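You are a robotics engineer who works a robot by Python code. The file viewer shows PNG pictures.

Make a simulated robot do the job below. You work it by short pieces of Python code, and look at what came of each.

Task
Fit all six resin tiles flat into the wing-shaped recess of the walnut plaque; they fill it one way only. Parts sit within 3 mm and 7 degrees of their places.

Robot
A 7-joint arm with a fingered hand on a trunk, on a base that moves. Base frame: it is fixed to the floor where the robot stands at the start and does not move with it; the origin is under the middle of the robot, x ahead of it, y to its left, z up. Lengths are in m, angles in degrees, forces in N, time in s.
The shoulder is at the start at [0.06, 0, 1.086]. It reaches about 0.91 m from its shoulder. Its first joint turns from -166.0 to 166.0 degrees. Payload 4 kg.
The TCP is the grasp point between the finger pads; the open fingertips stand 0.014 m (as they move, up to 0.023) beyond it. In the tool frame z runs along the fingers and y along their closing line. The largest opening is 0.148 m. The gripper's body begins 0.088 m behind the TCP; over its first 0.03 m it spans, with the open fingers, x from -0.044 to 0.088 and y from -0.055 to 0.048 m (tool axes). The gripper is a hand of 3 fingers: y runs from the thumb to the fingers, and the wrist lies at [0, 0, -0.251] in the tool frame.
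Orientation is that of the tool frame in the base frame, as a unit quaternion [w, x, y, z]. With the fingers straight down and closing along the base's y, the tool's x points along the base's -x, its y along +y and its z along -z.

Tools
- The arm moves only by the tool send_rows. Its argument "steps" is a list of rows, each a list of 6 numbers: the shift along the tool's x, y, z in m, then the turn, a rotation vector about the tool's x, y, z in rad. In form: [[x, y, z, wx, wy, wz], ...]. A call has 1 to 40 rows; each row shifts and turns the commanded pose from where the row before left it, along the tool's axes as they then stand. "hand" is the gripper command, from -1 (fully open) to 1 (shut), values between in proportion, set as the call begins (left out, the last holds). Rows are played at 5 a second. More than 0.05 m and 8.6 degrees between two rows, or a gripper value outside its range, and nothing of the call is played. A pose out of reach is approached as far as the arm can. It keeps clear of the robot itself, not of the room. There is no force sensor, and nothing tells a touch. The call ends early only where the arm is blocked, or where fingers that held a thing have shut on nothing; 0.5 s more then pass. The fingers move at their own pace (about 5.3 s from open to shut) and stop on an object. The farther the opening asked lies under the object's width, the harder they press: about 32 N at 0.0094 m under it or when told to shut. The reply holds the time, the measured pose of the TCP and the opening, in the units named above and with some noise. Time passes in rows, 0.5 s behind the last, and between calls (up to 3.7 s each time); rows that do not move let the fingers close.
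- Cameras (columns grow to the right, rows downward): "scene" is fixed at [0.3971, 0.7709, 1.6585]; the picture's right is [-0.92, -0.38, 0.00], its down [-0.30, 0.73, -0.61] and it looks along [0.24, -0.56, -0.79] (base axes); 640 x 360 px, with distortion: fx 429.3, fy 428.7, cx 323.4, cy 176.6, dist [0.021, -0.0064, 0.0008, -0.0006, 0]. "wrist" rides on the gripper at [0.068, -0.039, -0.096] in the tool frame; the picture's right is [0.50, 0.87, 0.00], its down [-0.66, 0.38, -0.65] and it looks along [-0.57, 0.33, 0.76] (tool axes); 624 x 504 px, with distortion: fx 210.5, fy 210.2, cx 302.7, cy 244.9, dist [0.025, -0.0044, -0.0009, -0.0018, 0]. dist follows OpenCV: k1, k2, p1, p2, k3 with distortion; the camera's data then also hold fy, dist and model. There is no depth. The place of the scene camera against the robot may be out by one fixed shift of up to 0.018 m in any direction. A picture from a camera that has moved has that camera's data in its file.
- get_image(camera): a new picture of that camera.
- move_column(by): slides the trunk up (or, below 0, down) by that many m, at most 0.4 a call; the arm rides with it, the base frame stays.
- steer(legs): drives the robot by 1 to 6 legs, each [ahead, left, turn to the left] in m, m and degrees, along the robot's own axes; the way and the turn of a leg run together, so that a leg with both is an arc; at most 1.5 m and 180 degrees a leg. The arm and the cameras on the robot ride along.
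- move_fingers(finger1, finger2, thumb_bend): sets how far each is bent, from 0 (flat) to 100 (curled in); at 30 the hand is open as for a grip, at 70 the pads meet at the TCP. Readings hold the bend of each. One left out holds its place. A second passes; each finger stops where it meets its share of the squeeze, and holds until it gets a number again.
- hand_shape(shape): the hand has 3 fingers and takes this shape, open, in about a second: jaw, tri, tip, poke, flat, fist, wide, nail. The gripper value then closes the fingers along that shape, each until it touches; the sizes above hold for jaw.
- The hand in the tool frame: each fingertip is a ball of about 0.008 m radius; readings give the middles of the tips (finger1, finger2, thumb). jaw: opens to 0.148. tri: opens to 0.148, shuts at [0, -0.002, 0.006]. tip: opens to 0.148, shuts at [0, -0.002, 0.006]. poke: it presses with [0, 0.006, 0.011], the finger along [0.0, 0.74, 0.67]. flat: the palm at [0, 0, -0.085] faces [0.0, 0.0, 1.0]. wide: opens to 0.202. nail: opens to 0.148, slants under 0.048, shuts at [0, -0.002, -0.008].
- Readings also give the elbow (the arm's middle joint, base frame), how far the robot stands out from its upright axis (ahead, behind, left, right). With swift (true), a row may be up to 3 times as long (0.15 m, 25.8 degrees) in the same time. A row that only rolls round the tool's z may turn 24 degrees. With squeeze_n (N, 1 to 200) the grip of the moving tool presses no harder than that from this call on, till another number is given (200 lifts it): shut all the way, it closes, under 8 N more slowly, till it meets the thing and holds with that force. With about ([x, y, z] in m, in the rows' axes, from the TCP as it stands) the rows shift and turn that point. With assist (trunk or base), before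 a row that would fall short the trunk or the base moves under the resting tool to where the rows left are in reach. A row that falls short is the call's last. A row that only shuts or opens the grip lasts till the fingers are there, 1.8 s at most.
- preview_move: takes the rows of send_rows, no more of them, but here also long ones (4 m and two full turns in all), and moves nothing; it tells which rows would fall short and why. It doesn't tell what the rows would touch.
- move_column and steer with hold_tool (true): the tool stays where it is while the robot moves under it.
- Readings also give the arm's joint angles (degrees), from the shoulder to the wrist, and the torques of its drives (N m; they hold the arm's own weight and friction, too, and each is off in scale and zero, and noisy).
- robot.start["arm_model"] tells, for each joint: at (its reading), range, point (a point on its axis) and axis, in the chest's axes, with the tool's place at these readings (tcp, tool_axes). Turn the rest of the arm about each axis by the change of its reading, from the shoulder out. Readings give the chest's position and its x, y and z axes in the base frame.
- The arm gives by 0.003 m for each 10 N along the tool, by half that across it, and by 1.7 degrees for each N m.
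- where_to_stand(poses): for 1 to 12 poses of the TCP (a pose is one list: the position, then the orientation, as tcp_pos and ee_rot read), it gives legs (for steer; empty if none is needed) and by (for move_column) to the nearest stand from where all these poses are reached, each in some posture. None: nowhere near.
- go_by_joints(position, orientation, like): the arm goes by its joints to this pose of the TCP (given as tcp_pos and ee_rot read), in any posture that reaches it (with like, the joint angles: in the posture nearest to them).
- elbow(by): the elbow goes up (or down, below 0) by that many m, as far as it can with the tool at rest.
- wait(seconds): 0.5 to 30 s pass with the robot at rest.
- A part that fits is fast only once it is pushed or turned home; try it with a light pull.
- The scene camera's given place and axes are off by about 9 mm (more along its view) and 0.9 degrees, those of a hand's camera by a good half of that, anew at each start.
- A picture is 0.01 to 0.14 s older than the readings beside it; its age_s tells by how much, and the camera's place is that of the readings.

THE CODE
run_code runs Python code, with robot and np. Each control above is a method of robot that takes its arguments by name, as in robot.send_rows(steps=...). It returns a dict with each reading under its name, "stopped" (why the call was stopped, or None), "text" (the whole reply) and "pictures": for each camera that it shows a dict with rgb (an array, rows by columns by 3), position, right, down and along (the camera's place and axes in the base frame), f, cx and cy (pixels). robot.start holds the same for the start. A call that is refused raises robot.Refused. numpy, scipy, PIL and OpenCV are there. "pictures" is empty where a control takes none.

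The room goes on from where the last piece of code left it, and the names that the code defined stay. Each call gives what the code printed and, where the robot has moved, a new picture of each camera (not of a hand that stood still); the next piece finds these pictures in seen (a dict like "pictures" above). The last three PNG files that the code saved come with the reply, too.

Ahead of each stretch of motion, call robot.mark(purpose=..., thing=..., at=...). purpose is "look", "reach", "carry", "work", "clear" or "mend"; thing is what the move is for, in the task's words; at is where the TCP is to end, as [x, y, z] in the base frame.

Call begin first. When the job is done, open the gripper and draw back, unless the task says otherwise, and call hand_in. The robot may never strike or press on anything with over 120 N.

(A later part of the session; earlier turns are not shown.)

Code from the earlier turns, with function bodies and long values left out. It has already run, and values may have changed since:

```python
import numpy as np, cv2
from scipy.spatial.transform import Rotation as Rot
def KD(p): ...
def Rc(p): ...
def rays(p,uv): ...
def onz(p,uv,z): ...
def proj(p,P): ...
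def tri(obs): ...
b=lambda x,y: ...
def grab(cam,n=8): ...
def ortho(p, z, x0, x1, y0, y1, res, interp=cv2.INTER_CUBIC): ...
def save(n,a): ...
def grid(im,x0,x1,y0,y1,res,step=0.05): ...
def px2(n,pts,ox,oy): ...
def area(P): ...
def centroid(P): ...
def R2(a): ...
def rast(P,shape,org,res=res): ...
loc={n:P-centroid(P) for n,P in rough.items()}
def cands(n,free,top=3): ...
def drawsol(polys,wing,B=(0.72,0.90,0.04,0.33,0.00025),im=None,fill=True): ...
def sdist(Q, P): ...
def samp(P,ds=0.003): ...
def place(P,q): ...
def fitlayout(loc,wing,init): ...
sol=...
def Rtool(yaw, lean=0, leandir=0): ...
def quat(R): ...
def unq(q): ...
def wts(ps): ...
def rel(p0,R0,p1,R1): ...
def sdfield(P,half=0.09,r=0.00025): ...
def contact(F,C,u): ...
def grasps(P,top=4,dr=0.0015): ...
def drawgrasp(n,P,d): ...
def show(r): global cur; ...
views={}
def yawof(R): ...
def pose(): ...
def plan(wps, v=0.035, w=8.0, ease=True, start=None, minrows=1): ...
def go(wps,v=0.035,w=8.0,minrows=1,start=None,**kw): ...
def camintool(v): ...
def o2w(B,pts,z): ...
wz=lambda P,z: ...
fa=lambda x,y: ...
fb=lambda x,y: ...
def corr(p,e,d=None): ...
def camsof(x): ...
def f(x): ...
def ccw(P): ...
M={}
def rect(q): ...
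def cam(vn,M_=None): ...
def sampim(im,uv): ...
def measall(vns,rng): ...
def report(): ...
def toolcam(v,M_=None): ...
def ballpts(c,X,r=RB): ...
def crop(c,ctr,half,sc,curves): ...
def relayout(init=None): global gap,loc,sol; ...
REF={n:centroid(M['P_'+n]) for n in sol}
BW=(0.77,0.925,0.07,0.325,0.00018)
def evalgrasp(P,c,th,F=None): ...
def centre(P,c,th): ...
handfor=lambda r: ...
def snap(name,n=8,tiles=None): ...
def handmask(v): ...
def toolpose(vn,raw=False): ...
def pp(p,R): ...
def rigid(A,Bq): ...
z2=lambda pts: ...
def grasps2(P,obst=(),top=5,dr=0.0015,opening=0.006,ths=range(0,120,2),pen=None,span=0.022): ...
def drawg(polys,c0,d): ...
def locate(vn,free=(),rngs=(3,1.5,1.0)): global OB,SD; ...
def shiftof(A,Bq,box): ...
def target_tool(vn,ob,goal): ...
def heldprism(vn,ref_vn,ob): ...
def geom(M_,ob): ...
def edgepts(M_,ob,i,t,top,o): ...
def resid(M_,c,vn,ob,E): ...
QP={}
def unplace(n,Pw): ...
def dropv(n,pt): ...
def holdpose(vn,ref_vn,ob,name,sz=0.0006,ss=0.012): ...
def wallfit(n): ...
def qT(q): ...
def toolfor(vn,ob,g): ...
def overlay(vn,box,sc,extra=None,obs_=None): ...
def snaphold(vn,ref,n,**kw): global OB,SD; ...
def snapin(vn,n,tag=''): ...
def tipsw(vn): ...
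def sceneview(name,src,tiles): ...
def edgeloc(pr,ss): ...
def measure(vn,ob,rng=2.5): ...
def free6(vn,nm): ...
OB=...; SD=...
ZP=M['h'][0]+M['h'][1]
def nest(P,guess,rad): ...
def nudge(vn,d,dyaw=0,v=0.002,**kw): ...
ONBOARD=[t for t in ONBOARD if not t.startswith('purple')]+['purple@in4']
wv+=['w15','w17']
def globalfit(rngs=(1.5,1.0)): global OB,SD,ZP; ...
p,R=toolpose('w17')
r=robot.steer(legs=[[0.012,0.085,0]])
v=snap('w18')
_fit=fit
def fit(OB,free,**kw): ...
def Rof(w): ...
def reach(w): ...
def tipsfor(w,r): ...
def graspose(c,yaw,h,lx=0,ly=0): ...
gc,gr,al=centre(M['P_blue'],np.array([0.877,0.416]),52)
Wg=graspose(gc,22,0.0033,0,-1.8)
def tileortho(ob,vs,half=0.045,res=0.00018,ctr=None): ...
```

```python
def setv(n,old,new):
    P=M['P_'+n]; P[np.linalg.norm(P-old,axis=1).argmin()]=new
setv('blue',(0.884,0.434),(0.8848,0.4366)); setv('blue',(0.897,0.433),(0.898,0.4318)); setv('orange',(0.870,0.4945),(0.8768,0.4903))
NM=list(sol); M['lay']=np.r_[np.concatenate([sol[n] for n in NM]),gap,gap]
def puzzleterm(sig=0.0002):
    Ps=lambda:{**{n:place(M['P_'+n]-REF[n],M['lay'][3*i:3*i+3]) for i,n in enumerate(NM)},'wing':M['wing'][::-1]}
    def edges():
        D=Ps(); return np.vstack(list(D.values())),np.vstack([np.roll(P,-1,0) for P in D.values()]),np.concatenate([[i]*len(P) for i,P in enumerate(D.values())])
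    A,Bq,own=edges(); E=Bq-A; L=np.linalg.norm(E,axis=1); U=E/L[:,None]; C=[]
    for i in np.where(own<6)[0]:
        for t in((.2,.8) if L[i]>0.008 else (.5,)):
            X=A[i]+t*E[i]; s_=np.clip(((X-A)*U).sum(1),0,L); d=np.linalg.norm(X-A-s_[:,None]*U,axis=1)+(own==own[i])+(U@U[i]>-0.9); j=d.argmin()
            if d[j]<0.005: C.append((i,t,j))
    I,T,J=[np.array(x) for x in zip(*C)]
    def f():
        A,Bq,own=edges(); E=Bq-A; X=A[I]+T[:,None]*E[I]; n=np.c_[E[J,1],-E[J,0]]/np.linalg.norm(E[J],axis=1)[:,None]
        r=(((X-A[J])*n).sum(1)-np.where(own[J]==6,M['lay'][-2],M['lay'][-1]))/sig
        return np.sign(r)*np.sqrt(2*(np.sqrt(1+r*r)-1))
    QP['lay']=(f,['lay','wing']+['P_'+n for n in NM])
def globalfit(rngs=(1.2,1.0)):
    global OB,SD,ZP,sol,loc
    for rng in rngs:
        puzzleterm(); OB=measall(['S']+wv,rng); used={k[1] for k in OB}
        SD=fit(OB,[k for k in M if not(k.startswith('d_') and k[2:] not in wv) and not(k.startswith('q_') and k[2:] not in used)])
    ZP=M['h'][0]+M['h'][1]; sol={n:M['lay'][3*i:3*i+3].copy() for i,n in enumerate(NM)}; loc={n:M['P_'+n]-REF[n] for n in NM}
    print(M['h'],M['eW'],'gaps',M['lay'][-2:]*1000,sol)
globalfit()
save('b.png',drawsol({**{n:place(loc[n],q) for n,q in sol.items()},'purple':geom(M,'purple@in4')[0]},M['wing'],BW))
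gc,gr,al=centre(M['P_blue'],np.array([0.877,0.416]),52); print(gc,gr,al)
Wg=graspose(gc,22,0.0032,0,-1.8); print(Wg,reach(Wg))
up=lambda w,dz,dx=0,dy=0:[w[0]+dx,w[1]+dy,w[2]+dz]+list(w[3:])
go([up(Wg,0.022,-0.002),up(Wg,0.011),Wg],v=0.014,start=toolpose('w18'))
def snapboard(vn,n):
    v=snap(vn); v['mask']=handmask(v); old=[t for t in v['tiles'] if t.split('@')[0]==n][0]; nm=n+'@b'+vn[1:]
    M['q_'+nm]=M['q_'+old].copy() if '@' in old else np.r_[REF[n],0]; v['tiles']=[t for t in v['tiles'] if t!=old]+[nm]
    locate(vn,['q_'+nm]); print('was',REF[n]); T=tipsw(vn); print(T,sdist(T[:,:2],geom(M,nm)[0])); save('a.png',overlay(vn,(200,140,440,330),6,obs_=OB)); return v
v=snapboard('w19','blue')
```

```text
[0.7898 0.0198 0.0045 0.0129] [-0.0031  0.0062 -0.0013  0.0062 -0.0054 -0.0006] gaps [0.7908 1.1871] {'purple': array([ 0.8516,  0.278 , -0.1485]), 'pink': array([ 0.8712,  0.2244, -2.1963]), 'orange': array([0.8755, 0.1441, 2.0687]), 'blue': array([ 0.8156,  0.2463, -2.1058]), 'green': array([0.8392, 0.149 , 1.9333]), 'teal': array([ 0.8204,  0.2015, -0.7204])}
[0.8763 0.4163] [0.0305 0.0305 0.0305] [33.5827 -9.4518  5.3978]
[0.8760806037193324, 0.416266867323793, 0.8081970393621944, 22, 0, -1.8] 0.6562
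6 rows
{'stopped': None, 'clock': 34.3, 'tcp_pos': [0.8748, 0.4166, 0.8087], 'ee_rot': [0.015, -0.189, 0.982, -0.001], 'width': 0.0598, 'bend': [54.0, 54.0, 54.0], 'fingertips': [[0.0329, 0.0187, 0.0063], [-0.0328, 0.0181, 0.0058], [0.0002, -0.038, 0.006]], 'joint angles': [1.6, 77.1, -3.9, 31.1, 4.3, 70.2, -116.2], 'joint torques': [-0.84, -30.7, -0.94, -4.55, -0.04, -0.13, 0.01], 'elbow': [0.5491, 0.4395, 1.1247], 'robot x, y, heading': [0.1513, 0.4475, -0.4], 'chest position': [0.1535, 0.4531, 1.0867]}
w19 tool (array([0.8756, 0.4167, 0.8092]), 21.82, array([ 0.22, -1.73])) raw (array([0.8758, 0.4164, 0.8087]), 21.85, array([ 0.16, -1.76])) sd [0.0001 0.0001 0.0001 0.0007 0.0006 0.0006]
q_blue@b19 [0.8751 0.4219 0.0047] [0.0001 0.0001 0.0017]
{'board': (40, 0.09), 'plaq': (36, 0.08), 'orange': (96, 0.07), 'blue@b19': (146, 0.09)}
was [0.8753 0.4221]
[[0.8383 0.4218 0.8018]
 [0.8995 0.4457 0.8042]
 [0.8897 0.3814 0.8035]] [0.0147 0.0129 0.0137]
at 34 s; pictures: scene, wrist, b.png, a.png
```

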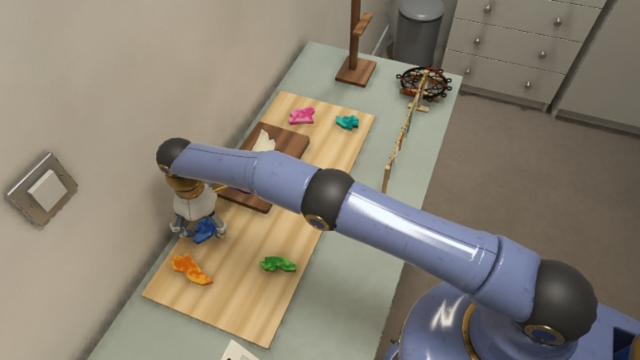

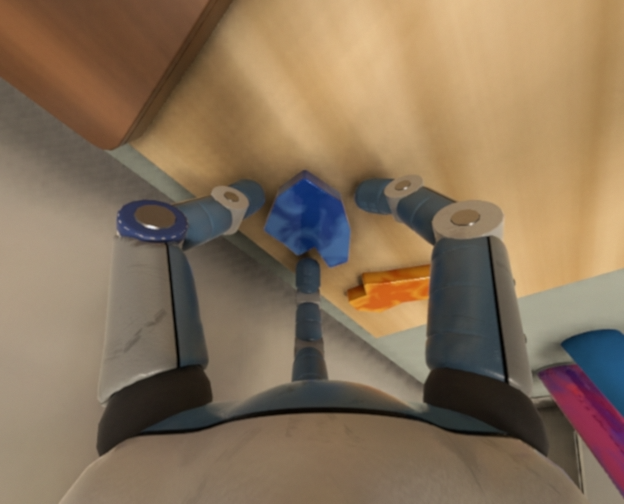

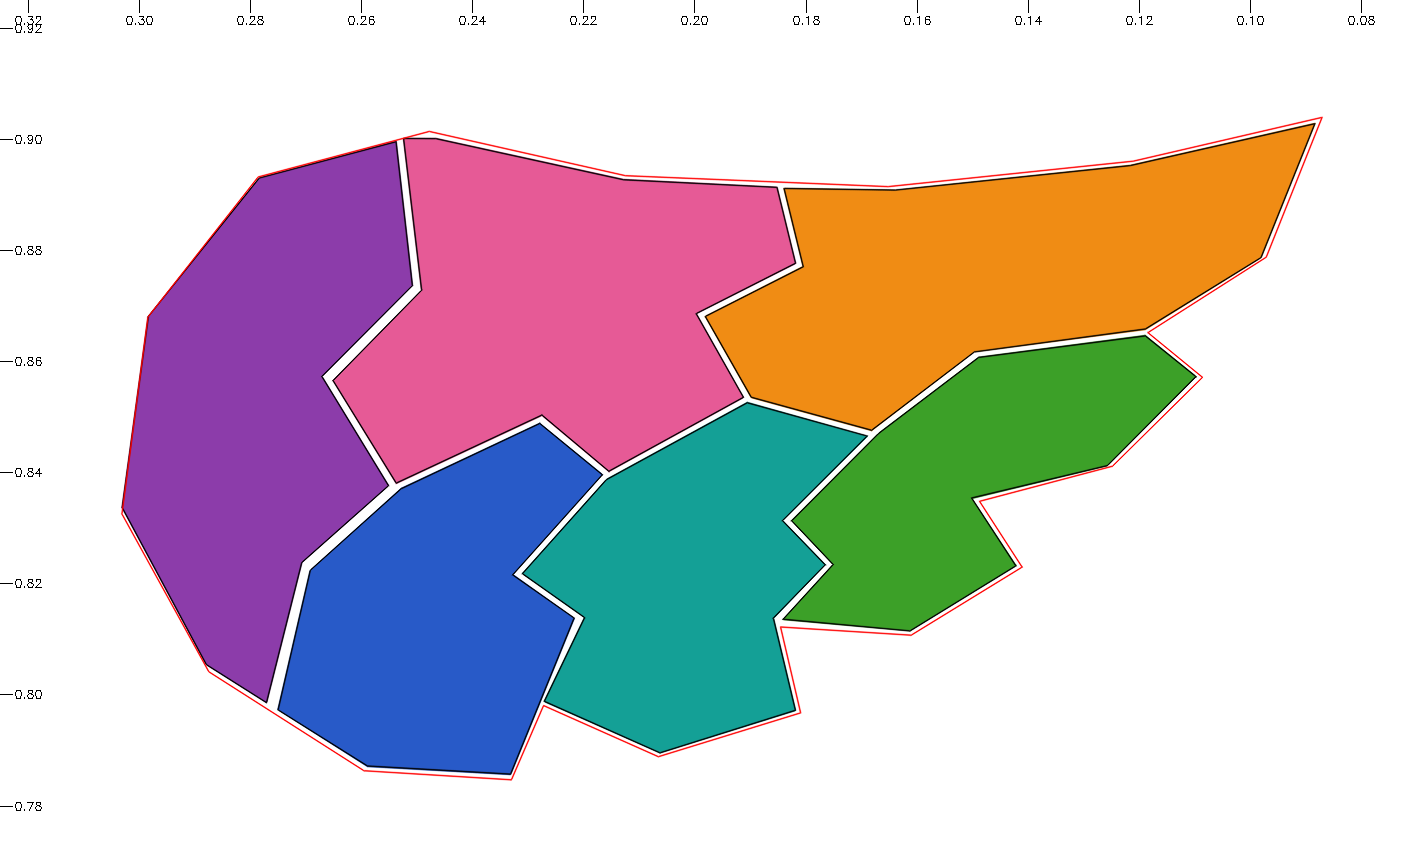

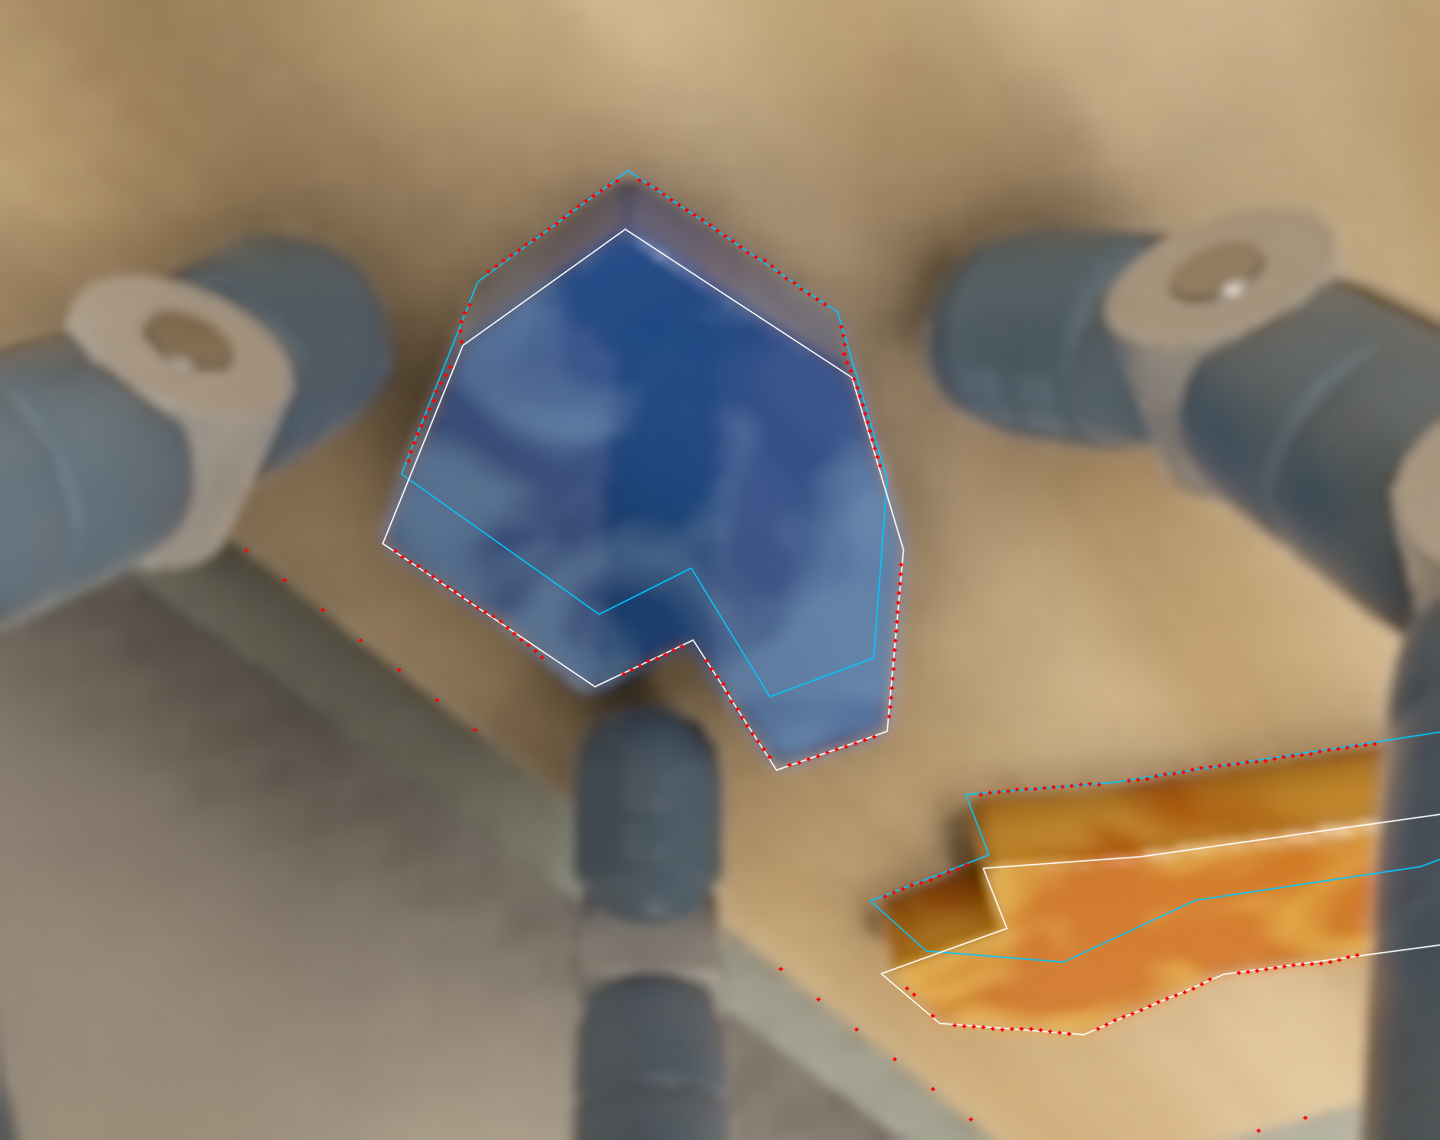

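```python
show(robot.send_rows(steps=[[0,0,0.0008,0,0,0]]+[[0]*6]*4,hand=1,squeeze_n=6))
ONBOARD.remove('blue')
v=snaphold('w20','w19','blue'); T=tipsw('w20'); print(T,sdist(T[:,:2],geom(M,'blue@h20')[0]))
```

```text
{'stopped': None, 'clock': 36.4, 'tcp_pos': [0.8739, 0.4159, 0.8078], 'ee_rot': [0.015, -0.189, 0.982, -0.001], 'width': 0.0442, 'bend': [59.0, 58.0, 58.0], 'fingertips': [[0.0252, 0.0142, 0.0057], [-0.0251, 0.0149, 0.0057], [0.0002, -0.03, 0.0065]], 'joint angles': [1.7, 77.0, -3.9, 31.3, 4.3, 70.0, -116.3], 'joint torques': [-0.63, -30.16, -0.72, -4.76, -0.08, -0.07, 0.03], 'elbow': [0.5505, 0.4364, 1.1246], 'robot x, y, heading': [0.1513, 0.4475, -0.4], 'chest position': [0.1536, 0.4531, 1.0867]}
w20 tool (array([0.8753, 0.4154, 0.8086]), 21.74, array([ 0.17, -1.74])) raw (array([0.8751, 0.4156, 0.8075]), 21.73, array([ 0.11, -1.76])) sd [0.0002 0.0001 0.0001 0.0007 0.0007 0.0007]
q_blue@h20 [ 0.8758  0.4215 -0.0307  0.7899 -0.0015  0.0007] [0.0002 0.0002 0.0028 0.0003 0.0098 0.0038]
{'board': (40, 0.07), 'plaq': (37, 0.07), 'orange': (82, 0.08), 'blue@h20': (90, 0.05)}
pred [ 0.8748  0.4206  0.0033  0.7893  0.0002 -0.0008]
[[0.8469 0.4193 0.8021]
 [0.8933 0.4385 0.8035]
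 [0.8865 0.3875 0.8024]] [0.0062 0.0062 0.0062]
at 36 s; pictures: scene, wrist, a.png
```

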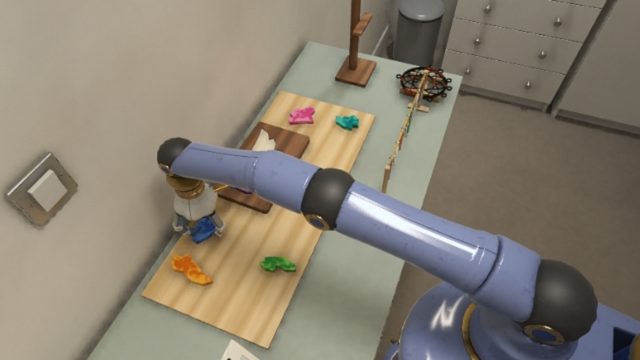

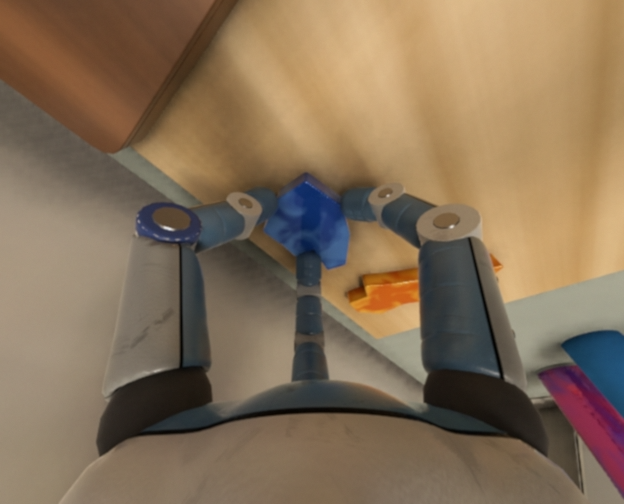

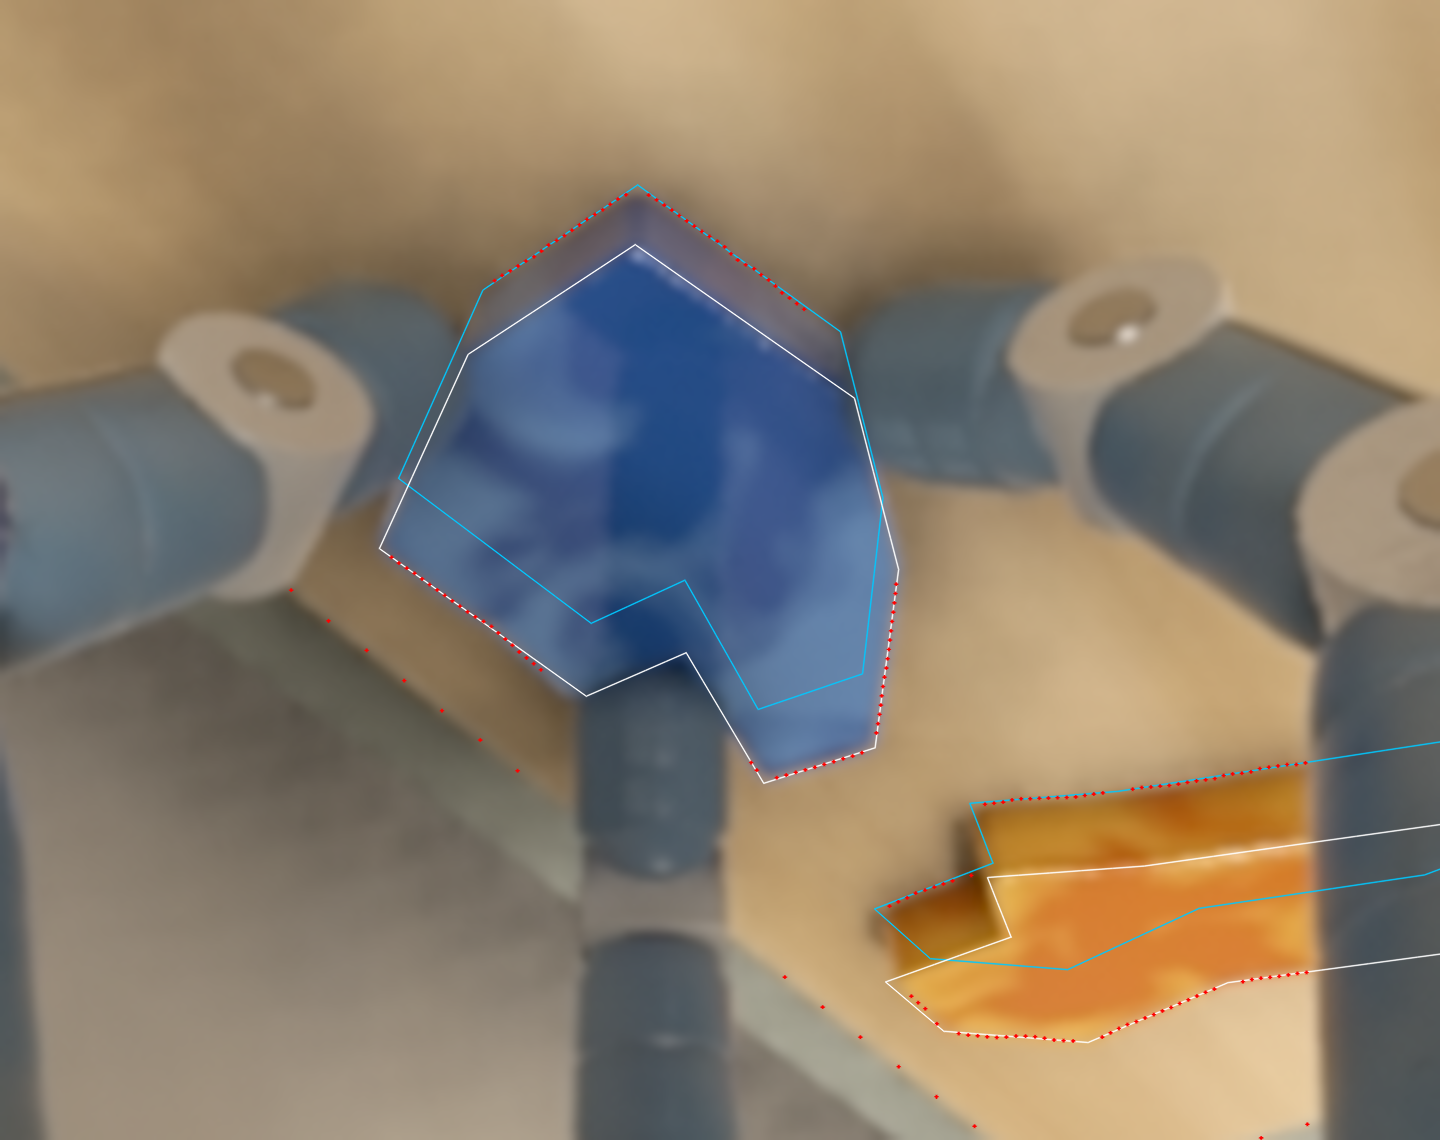

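```python
RB=0.0062
Wp=toolfor('w20','blue@h20',np.r_[sol['blue'],0.816]); print(Wp,reach(Wp))
robot.mark(purpose='carry',thing='blue resin tile',at=Wp[:3])
nudge('w20',[-1,0,16],v=0.008)
v=snaphold('w21','w20','blue'); T=tipsw('w21'); print(T,sdist(T[:,:2],geom(M,'blue@h21')[0]))
```

```text
[0.8105007993361565, 0.24966151288222616, 0.8346618791727677, -97.15292122753795, -1.6621837254450602, 0.7664485131479659] 0.6315
4 rows
{'stopped': None, 'clock': 37.6, 'tcp_pos': [0.8734, 0.4164, 0.8242], 'ee_rot': [0.015, -0.189, 0.982, -0.001], 'width': 0.0449, 'bend': [59.0, 59.0, 58.0], 'fingertips': [[0.0247, 0.0137, 0.005], [-0.026, 0.0138, 0.0049], [0.0002, -0.03, 0.0065]], 'joint angles': [1.6, 75.0, -3.9, 32.6, 4.2, 70.7, -116.2], 'joint torques': [-0.54, -29.86, -0.85, -4.98, -0.03, 0.02, 0.01], 'elbow': [0.5465, 0.4375, 1.1377], 'robot x, y, heading': [0.1513, 0.4475, -0.4], 'chest position': [0.1528, 0.4522, 1.0862]}
w21 tool (array([0.8747, 0.4161, 0.8244]), 21.78, array([ 0.19, -1.73])) raw (array([0.8758, 0.4157, 0.8256]), 21.77, array([ 0.14, -1.78])) sd [0.0002 0.0001 0.0001 0.0008 0.0007 0.0007]
q_blue@h21 [ 0.8756  0.4221 -0.0385  0.8058 -0.0054  0.0065] [0.0003 0.0006 0.0044 0.0005 0.0108 0.0057]
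{'board': (41, 0.08), 'plaq': (36, 0.06), 'orange': (91, 0.07), 'blue@h21': (53, 0.06)}
pred [ 0.8751  0.4222 -0.0299  0.8057 -0.0016  0.001 ]
[[0.8468 0.4197 0.8185]
 [0.8939 0.4386 0.8201]
 [0.8858 0.3882 0.8181]] [0.0058 0.0059 0.0059]
at 38 s; pictures: scene, wrist, a.png
```

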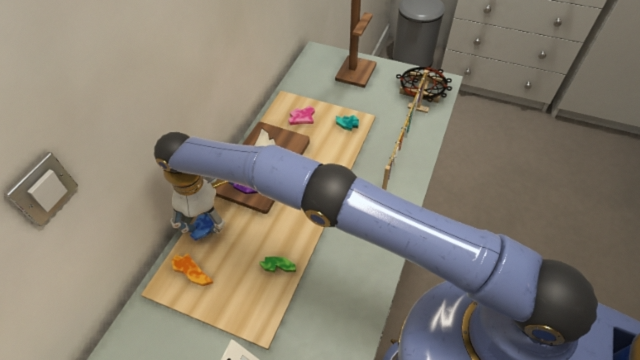

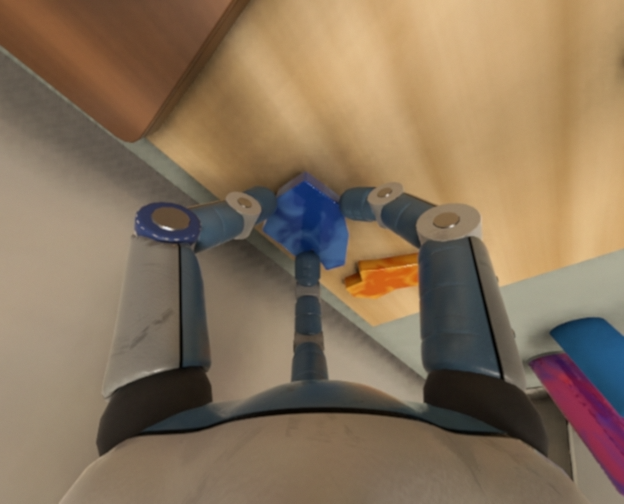

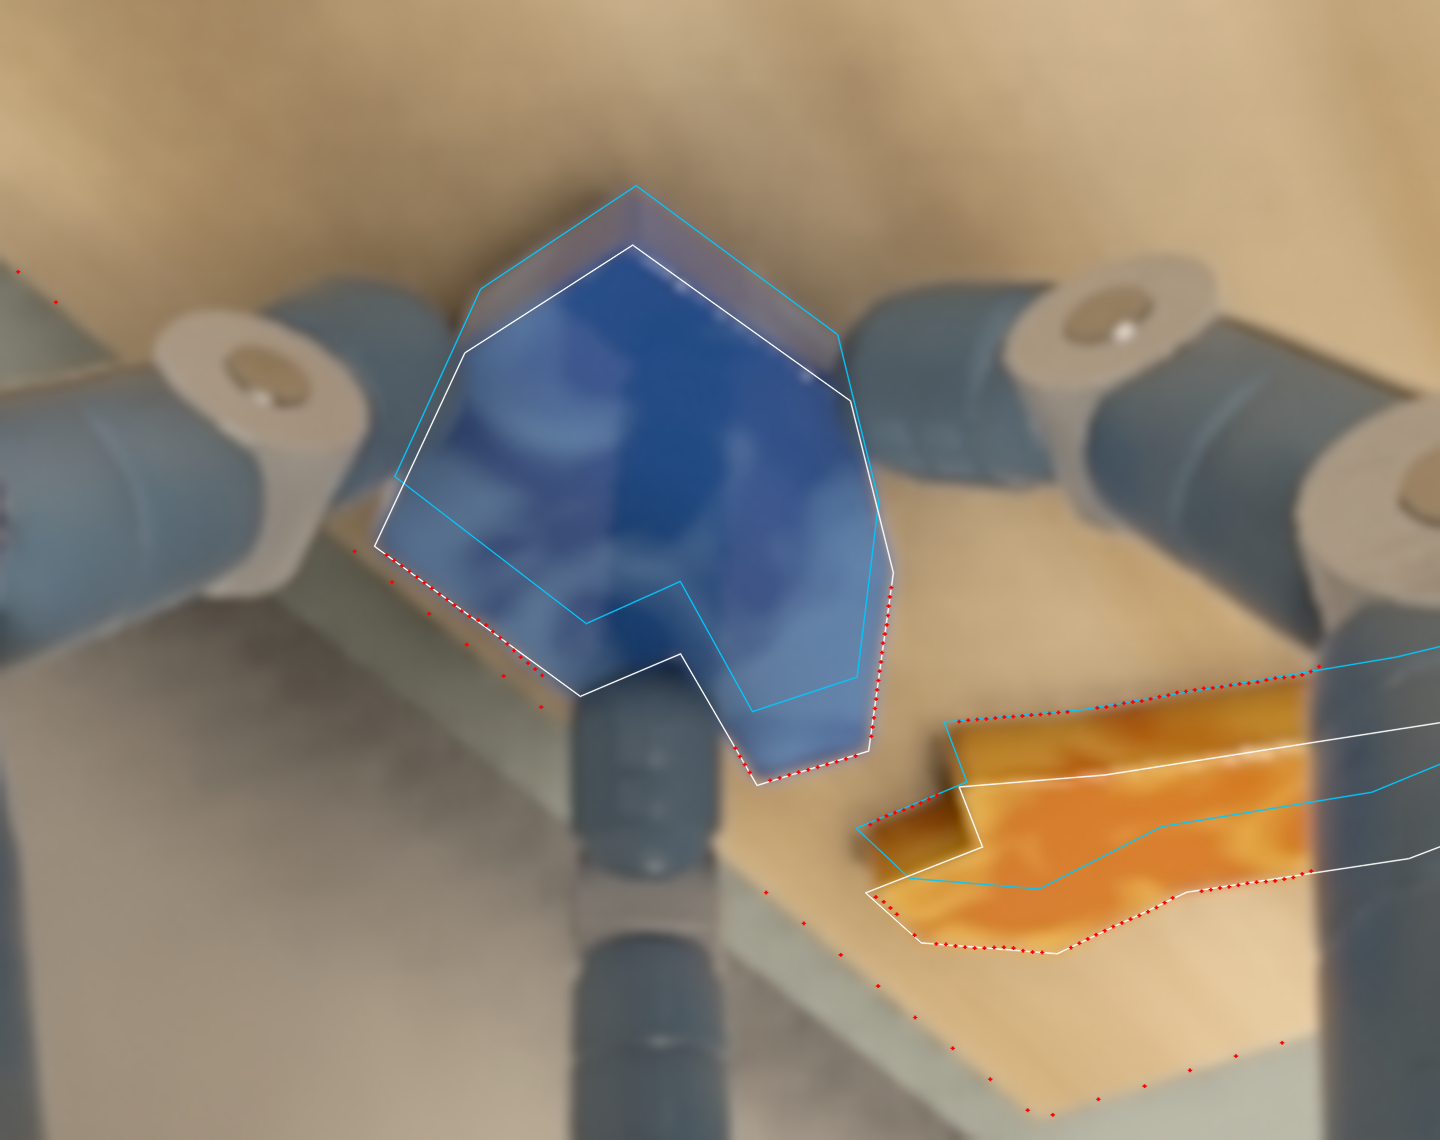

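```python
def clear(n,q,obs=None):
    P=place(loc[n],q); Q=np.vstack([P,samp(P,0.002)]); out={'rim':min((-sdist(Q,M['wing'])).min(),sdist(M['wing'],P).min())}
    for t in (obs or ONBOARD):
        if '@in' in t and not t.startswith(n): O=geom(M,t)[0]; out[t]=min(sdist(Q,O).min(),sdist(O,P).min())
    return {k:round(float(d)*1000,2) for k,d in out.items()}
for d in([0,0],[0.7,0.2],[1.2,0],[2,-0.3],[3,-0.8]): print(d,clear('blue',sol['blue']+np.r_[d,0]/1000))
gB=sol['blue']+np.array([1.0,0.1,0])/1000
Wp=toolfor('w21','blue@h21',np.r_[gB,0.8215])
go([[0.858,0.405,0.85,14,0,-1.5],up(Wp,0.016,0.002,0.02),Wp],v=0.025,start=toolpose('w21'))
v=snaphold('w22','w21','blue'); T=tipsw('w22'); print(T,sdist(T[:,:2],geom(M,'blue@h22')[0])); print('goal',gB,clear('blue',M['q_blue@h22']))
```

```text
[0, 0] {'rim': 0.54, 'purple@in4': 1.83}
[0.7, 0.2] {'rim': 1.0, 'purple@in4': 1.28}
[1.2, 0] {'rim': 1.02, 'purple@in4': 1.04}
[2, -0.3] {'rim': 1.06, 'purple@in4': 0.64}
[3, -0.8] {'rim': 1.0, 'purple@in4': 0.23}
19 rows
{'stopped': None, 'clock': 42.0, 'tcp_pos': [0.8114, 0.2509, 0.8381], 'ee_rot': [0.006, 0.745, 0.667, -0.016], 'width': 0.0436, 'bend': [59.0, 58.0, 58.0], 'fingertips': [[0.0255, 0.0127, 0.0069], [-0.026, 0.0132, 0.0063], [-0.0002, -0.031, 0.007]], 'joint angles': [7.5, 68.5, -25.7, 47.4, 23.4, 68.4, -21.0], 'joint torques': [-1.01, -29.89, -3.99, -4.13, -0.05, -0.09, 0.0], 'elbow': [0.53, 0.3884, 1.1775], 'robot x, y, heading': [0.1513, 0.4475, -0.4], 'chest position': [0.1538, 0.4537, 1.0854]}
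w22 tool (array([0.8133, 0.2497, 0.8389]), -96.32, array([-1.85,  0.99])) raw (array([0.8135, 0.2496, 0.8396]), -96.27, array([-1.9,  1. ])) sd [0.     0.     0.     0.0002 0.0003 0.0002]
q_blue@h22 [ 0.8174  0.246  -2.0996  0.8195 -0.      0.0051] [0.0001 0.0002 0.0028 0.0002 0.0045 0.0094]
{'board': (52, 0.07), 'plaq': (108, 0.1), 'wing': (132, 0.06), 'pink': (49, 0.12), 'purple@in4': (45, 0.27), 'blue@h22': (88, 0.05)}
pred [ 0.818   0.2461 -2.0998  0.8202  0.0023 -0.0023]
[[0.8286 0.2735 0.8309]
 [0.8235 0.2223 0.8333]
 [0.7824 0.2527 0.8323]] [0.0064 0.0059 0.0062]
goal [ 0.8166  0.2464 -2.1058] {'rim': 0.82, 'purple@in4': 0.8}
at 42 s; pictures: scene, wrist, a.png
```

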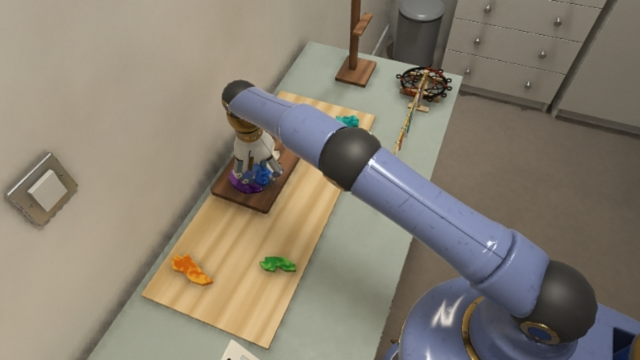

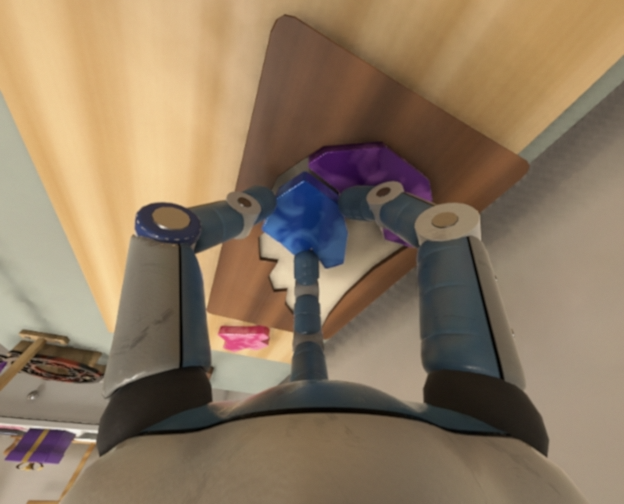

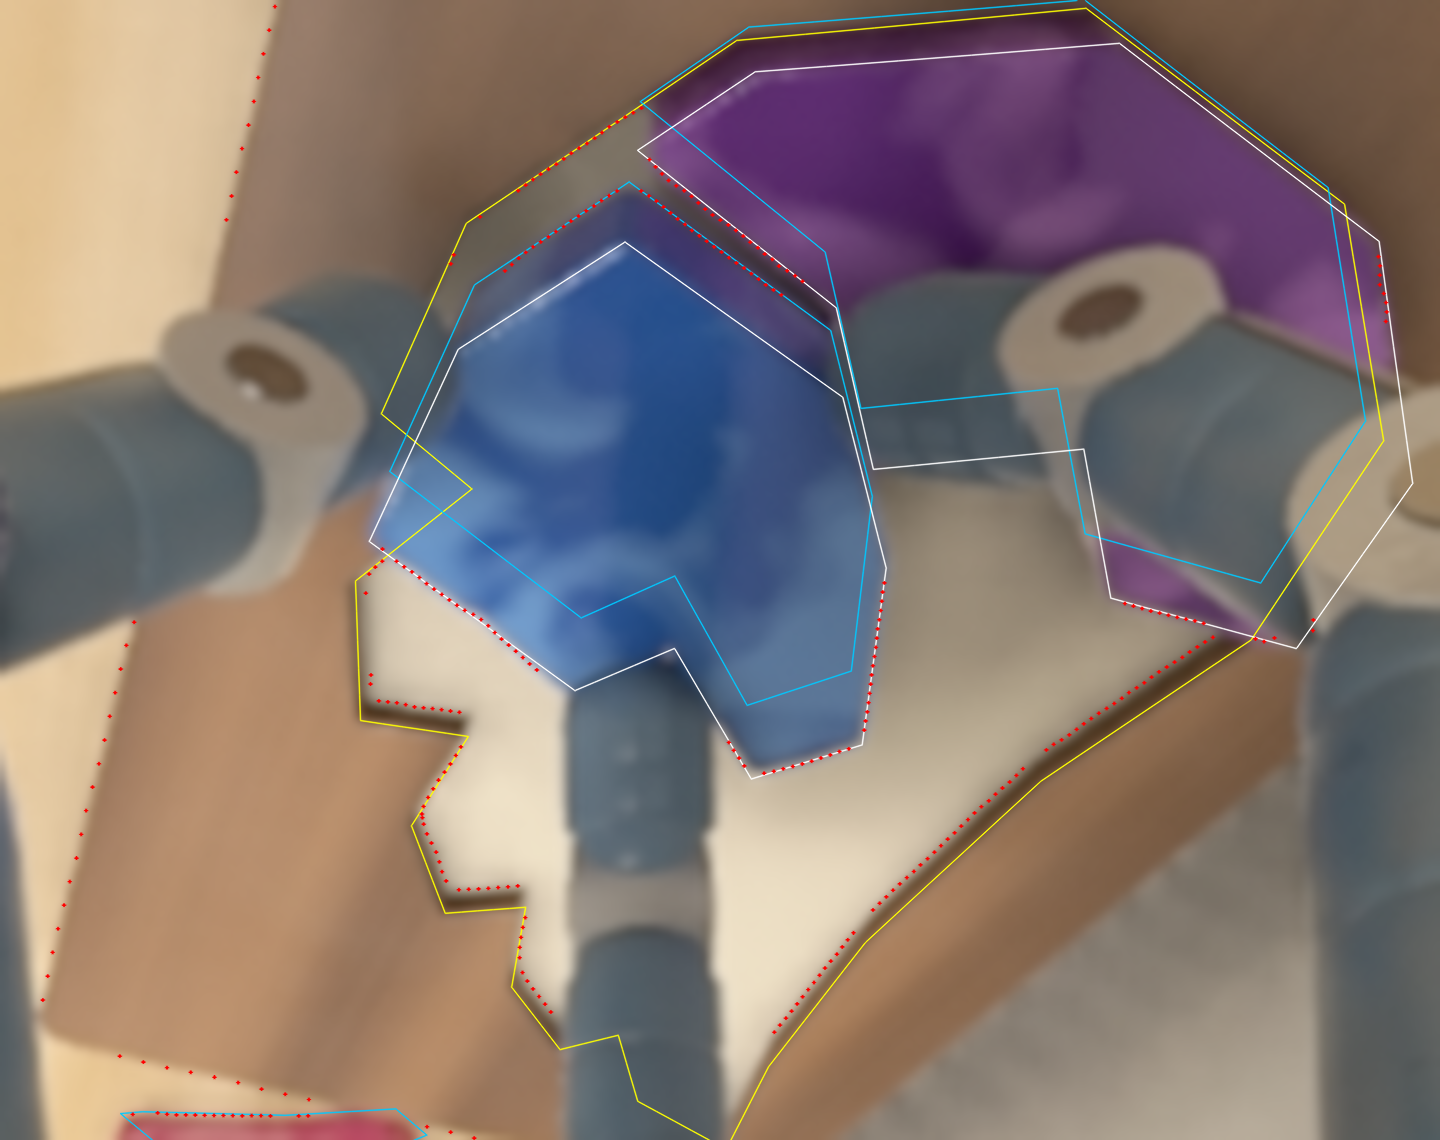

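```python
locate('w22',['q_blue@h22','q_purple@in4']); print(clear('blue',gB))
Wp=toolfor('w22','blue@h22',np.r_[gB+[0.0002,0.0002,0],0.8163])
go([Wp],v=0.002,w=1.5,start=toolpose('w22'))
v=snaphold('w23','w22','blue'); T=tipsw('w23'); print(T,sdist(T[:,:2],geom(M,'blue@h23')[0])); print('goal',gB,clear('blue',M['q_blue@h23']))
```

```text
w22 tool (array([0.8133, 0.2497, 0.8389]), -96.31, array([-1.84,  0.99])) raw (array([0.8135, 0.2496, 0.8396]), -96.27, array([-1.9,  1. ])) sd [0.     0.     0.     0.0002 0.0003 0.0002]
q_blue@h22 [ 0.8173  0.246  -2.0994  0.8196 -0.0003  0.0054] [0.0001 0.0002 0.0028 0.0002 0.0045 0.0094]
q_purple@in4 [ 0.852   0.2784 -0.154 ] [0.0001 0.0001 0.0011]
{'board': (52, 0.05), 'plaq': (110, 0.07), 'wing': (128, 0.06), 'pink': (49, 0.12), 'purple@in4': (45, 0.11), 'blue@h22': (89, 0.05)}
{'rim': 1.03, 'purple@in4': 0.83}
4 rows
{'stopped': None, 'clock': 43.2, 'tcp_pos': [0.8104, 0.2503, 0.8357], 'ee_rot': [0.012, 0.747, 0.664, -0.018], 'width': 0.0433, 'bend': [59.0, 58.0, 58.0], 'fingertips': [[0.0255, 0.0127, 0.0069], [-0.0255, 0.0139, 0.0064], [-0.0002, -0.031, 0.007]], 'joint angles': [6.9, 68.1, -25.9, 48.8, 23.4, 67.1, -20.5], 'joint torques': [-0.76, -29.16, -3.42, -3.95, -0.01, -0.09, -0.01], 'elbow': [0.5311, 0.3945, 1.1785], 'robot x, y, heading': [0.1513, 0.4475, -0.4], 'chest position': [0.1538, 0.4537, 1.0854]}
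w23 tool (array([0.8125, 0.2508, 0.836 ]), -96.77, array([-2.33,  0.81])) raw (array([0.8116, 0.2504, 0.8357]), -96.76, array([-2.4 ,  0.78])) sd [0.     0.     0.     0.0002 0.0003 0.0002]
q_blue@h23 [ 0.8167  0.2471 -2.0984  0.8168  0.0041 -0.0059] [0.0001 0.0002 0.0045 0.0003 0.0056 0.0098]
{'board': (53, 0.06), 'plaq': (103, 0.07), 'wing': (137, 0.07), 'pink': (45, 0.07), 'purple@in4': (27, 0.14), 'blue@h23': (65, 0.03)}
pred [ 0.8165  0.2469 -2.1073  0.8167  0.0032 -0.0033]
[[0.828  0.2743 0.8279]
 [0.8232 0.2236 0.8305]
 [0.7816 0.254  0.8293]] [0.0063 0.0061 0.0063]
goal [ 0.8166  0.2464 -2.1058] {'rim': 1.26, 'purple@in4': 0.25}
at 43 s; pictures: scene, wrist, a.png
```

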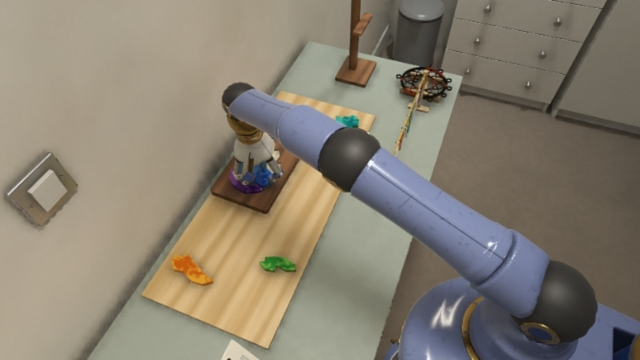

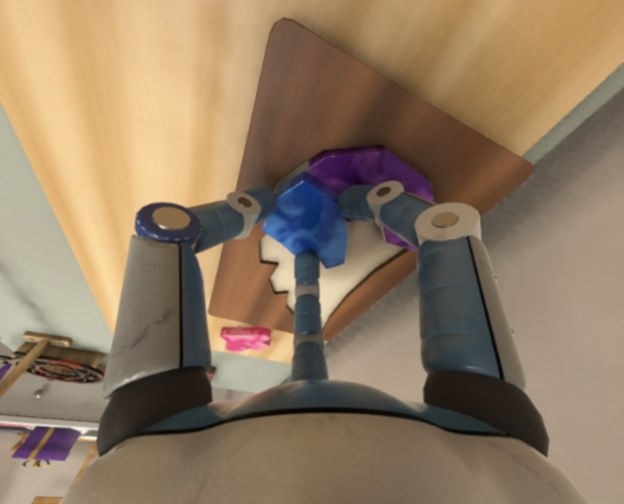

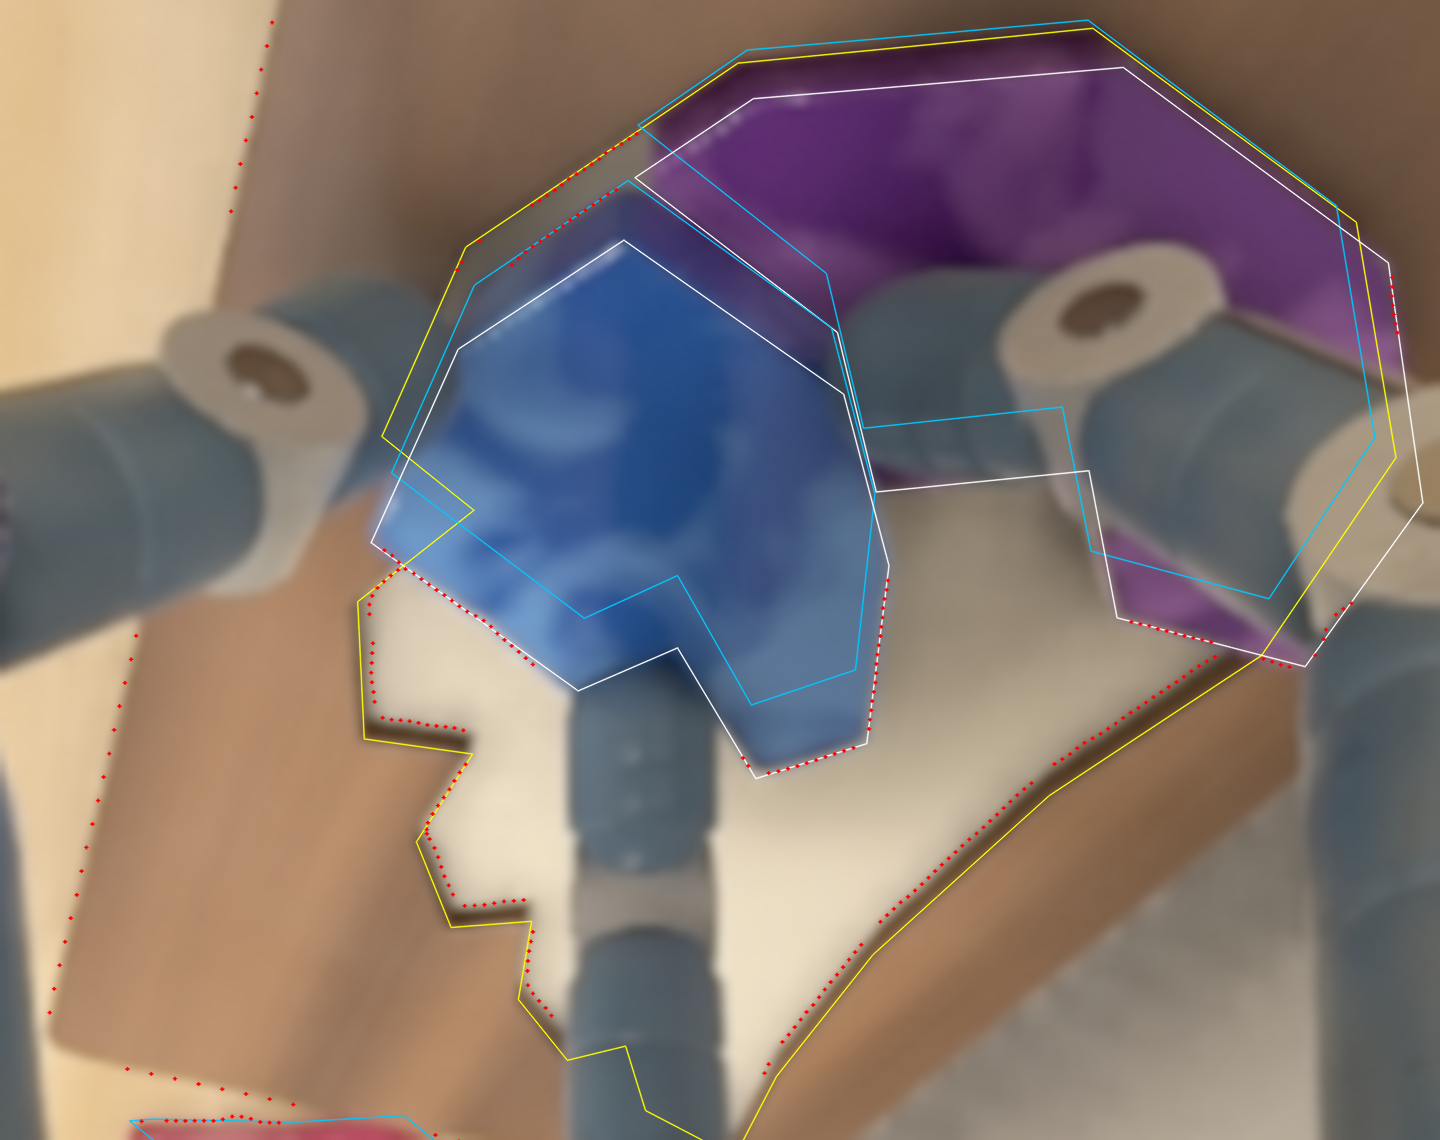

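```python
robot.mark(purpose='clear',thing='blue resin tile',at=[0.8125,0.2508,0.836])
show(robot.send_rows(steps=[[0]*6],hand=handfor(0.036)))
v=snapin('w24','blue'); print(clear('blue',M['q_blue@in']))
sceneview('S24',grab('scene',12),v['tiles']); save('b.png',overlay('S24',(205,120,315,220),10))
```

```text
{'stopped': None, 'clock': 44.5, 'tcp_pos': [0.8105, 0.2503, 0.8357], 'ee_rot': [0.012, 0.747, 0.664, -0.018], 'width': 0.0542, 'bend': [55.0, 55.0, 56.0], 'fingertips': [[0.0312, 0.0182, 0.0056], [-0.0327, 0.0188, 0.0061], [-0.0001, -0.0357, 0.0064]], 'joint angles': [6.9, 68.1, -25.9, 48.8, 23.4, 67.1, -20.5], 'joint torques': [-0.62, -28.99, -3.61, -4.09, -0.04, 0.0, 0.02], 'elbow': [0.5311, 0.3945, 1.1785], 'robot x, y, heading': [0.1513, 0.4475, -0.4], 'chest position': [0.1538, 0.4537, 1.0854]}
w24 tool (array([0.8125, 0.2509, 0.8359]), -96.77, array([-2.32,  0.81])) raw (array([0.8116, 0.2505, 0.8357]), -96.76, array([-2.4 ,  0.79])) sd [0.     0.     0.     0.0002 0.0002 0.0002]
q_blue@in [ 0.8163  0.2453 -2.1194] [0.0001 0.0001 0.0026]
{'board': (53, 0.05), 'plaq': (106, 0.07), 'wing': (126, 0.06), 'pink': (45, 0.07), 'purple@in4': (34, 0.11), 'blue@in': (69, 0.19)}
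goal [ 0.8156  0.2463 -2.1058]
free [ 0.8167  0.2447 -2.1168  0.8044 -0.0012 -0.0023] {'q_blue@fw24': array([0.0001, 0.0003, 0.0054, 0.0004, 0.0086, 0.0171])} floor 0.8051870133561156
{'rim': 0.24, 'purple@in4': 1.68}
at 45 s; pictures: scene, wrist, a.png, b.png
```

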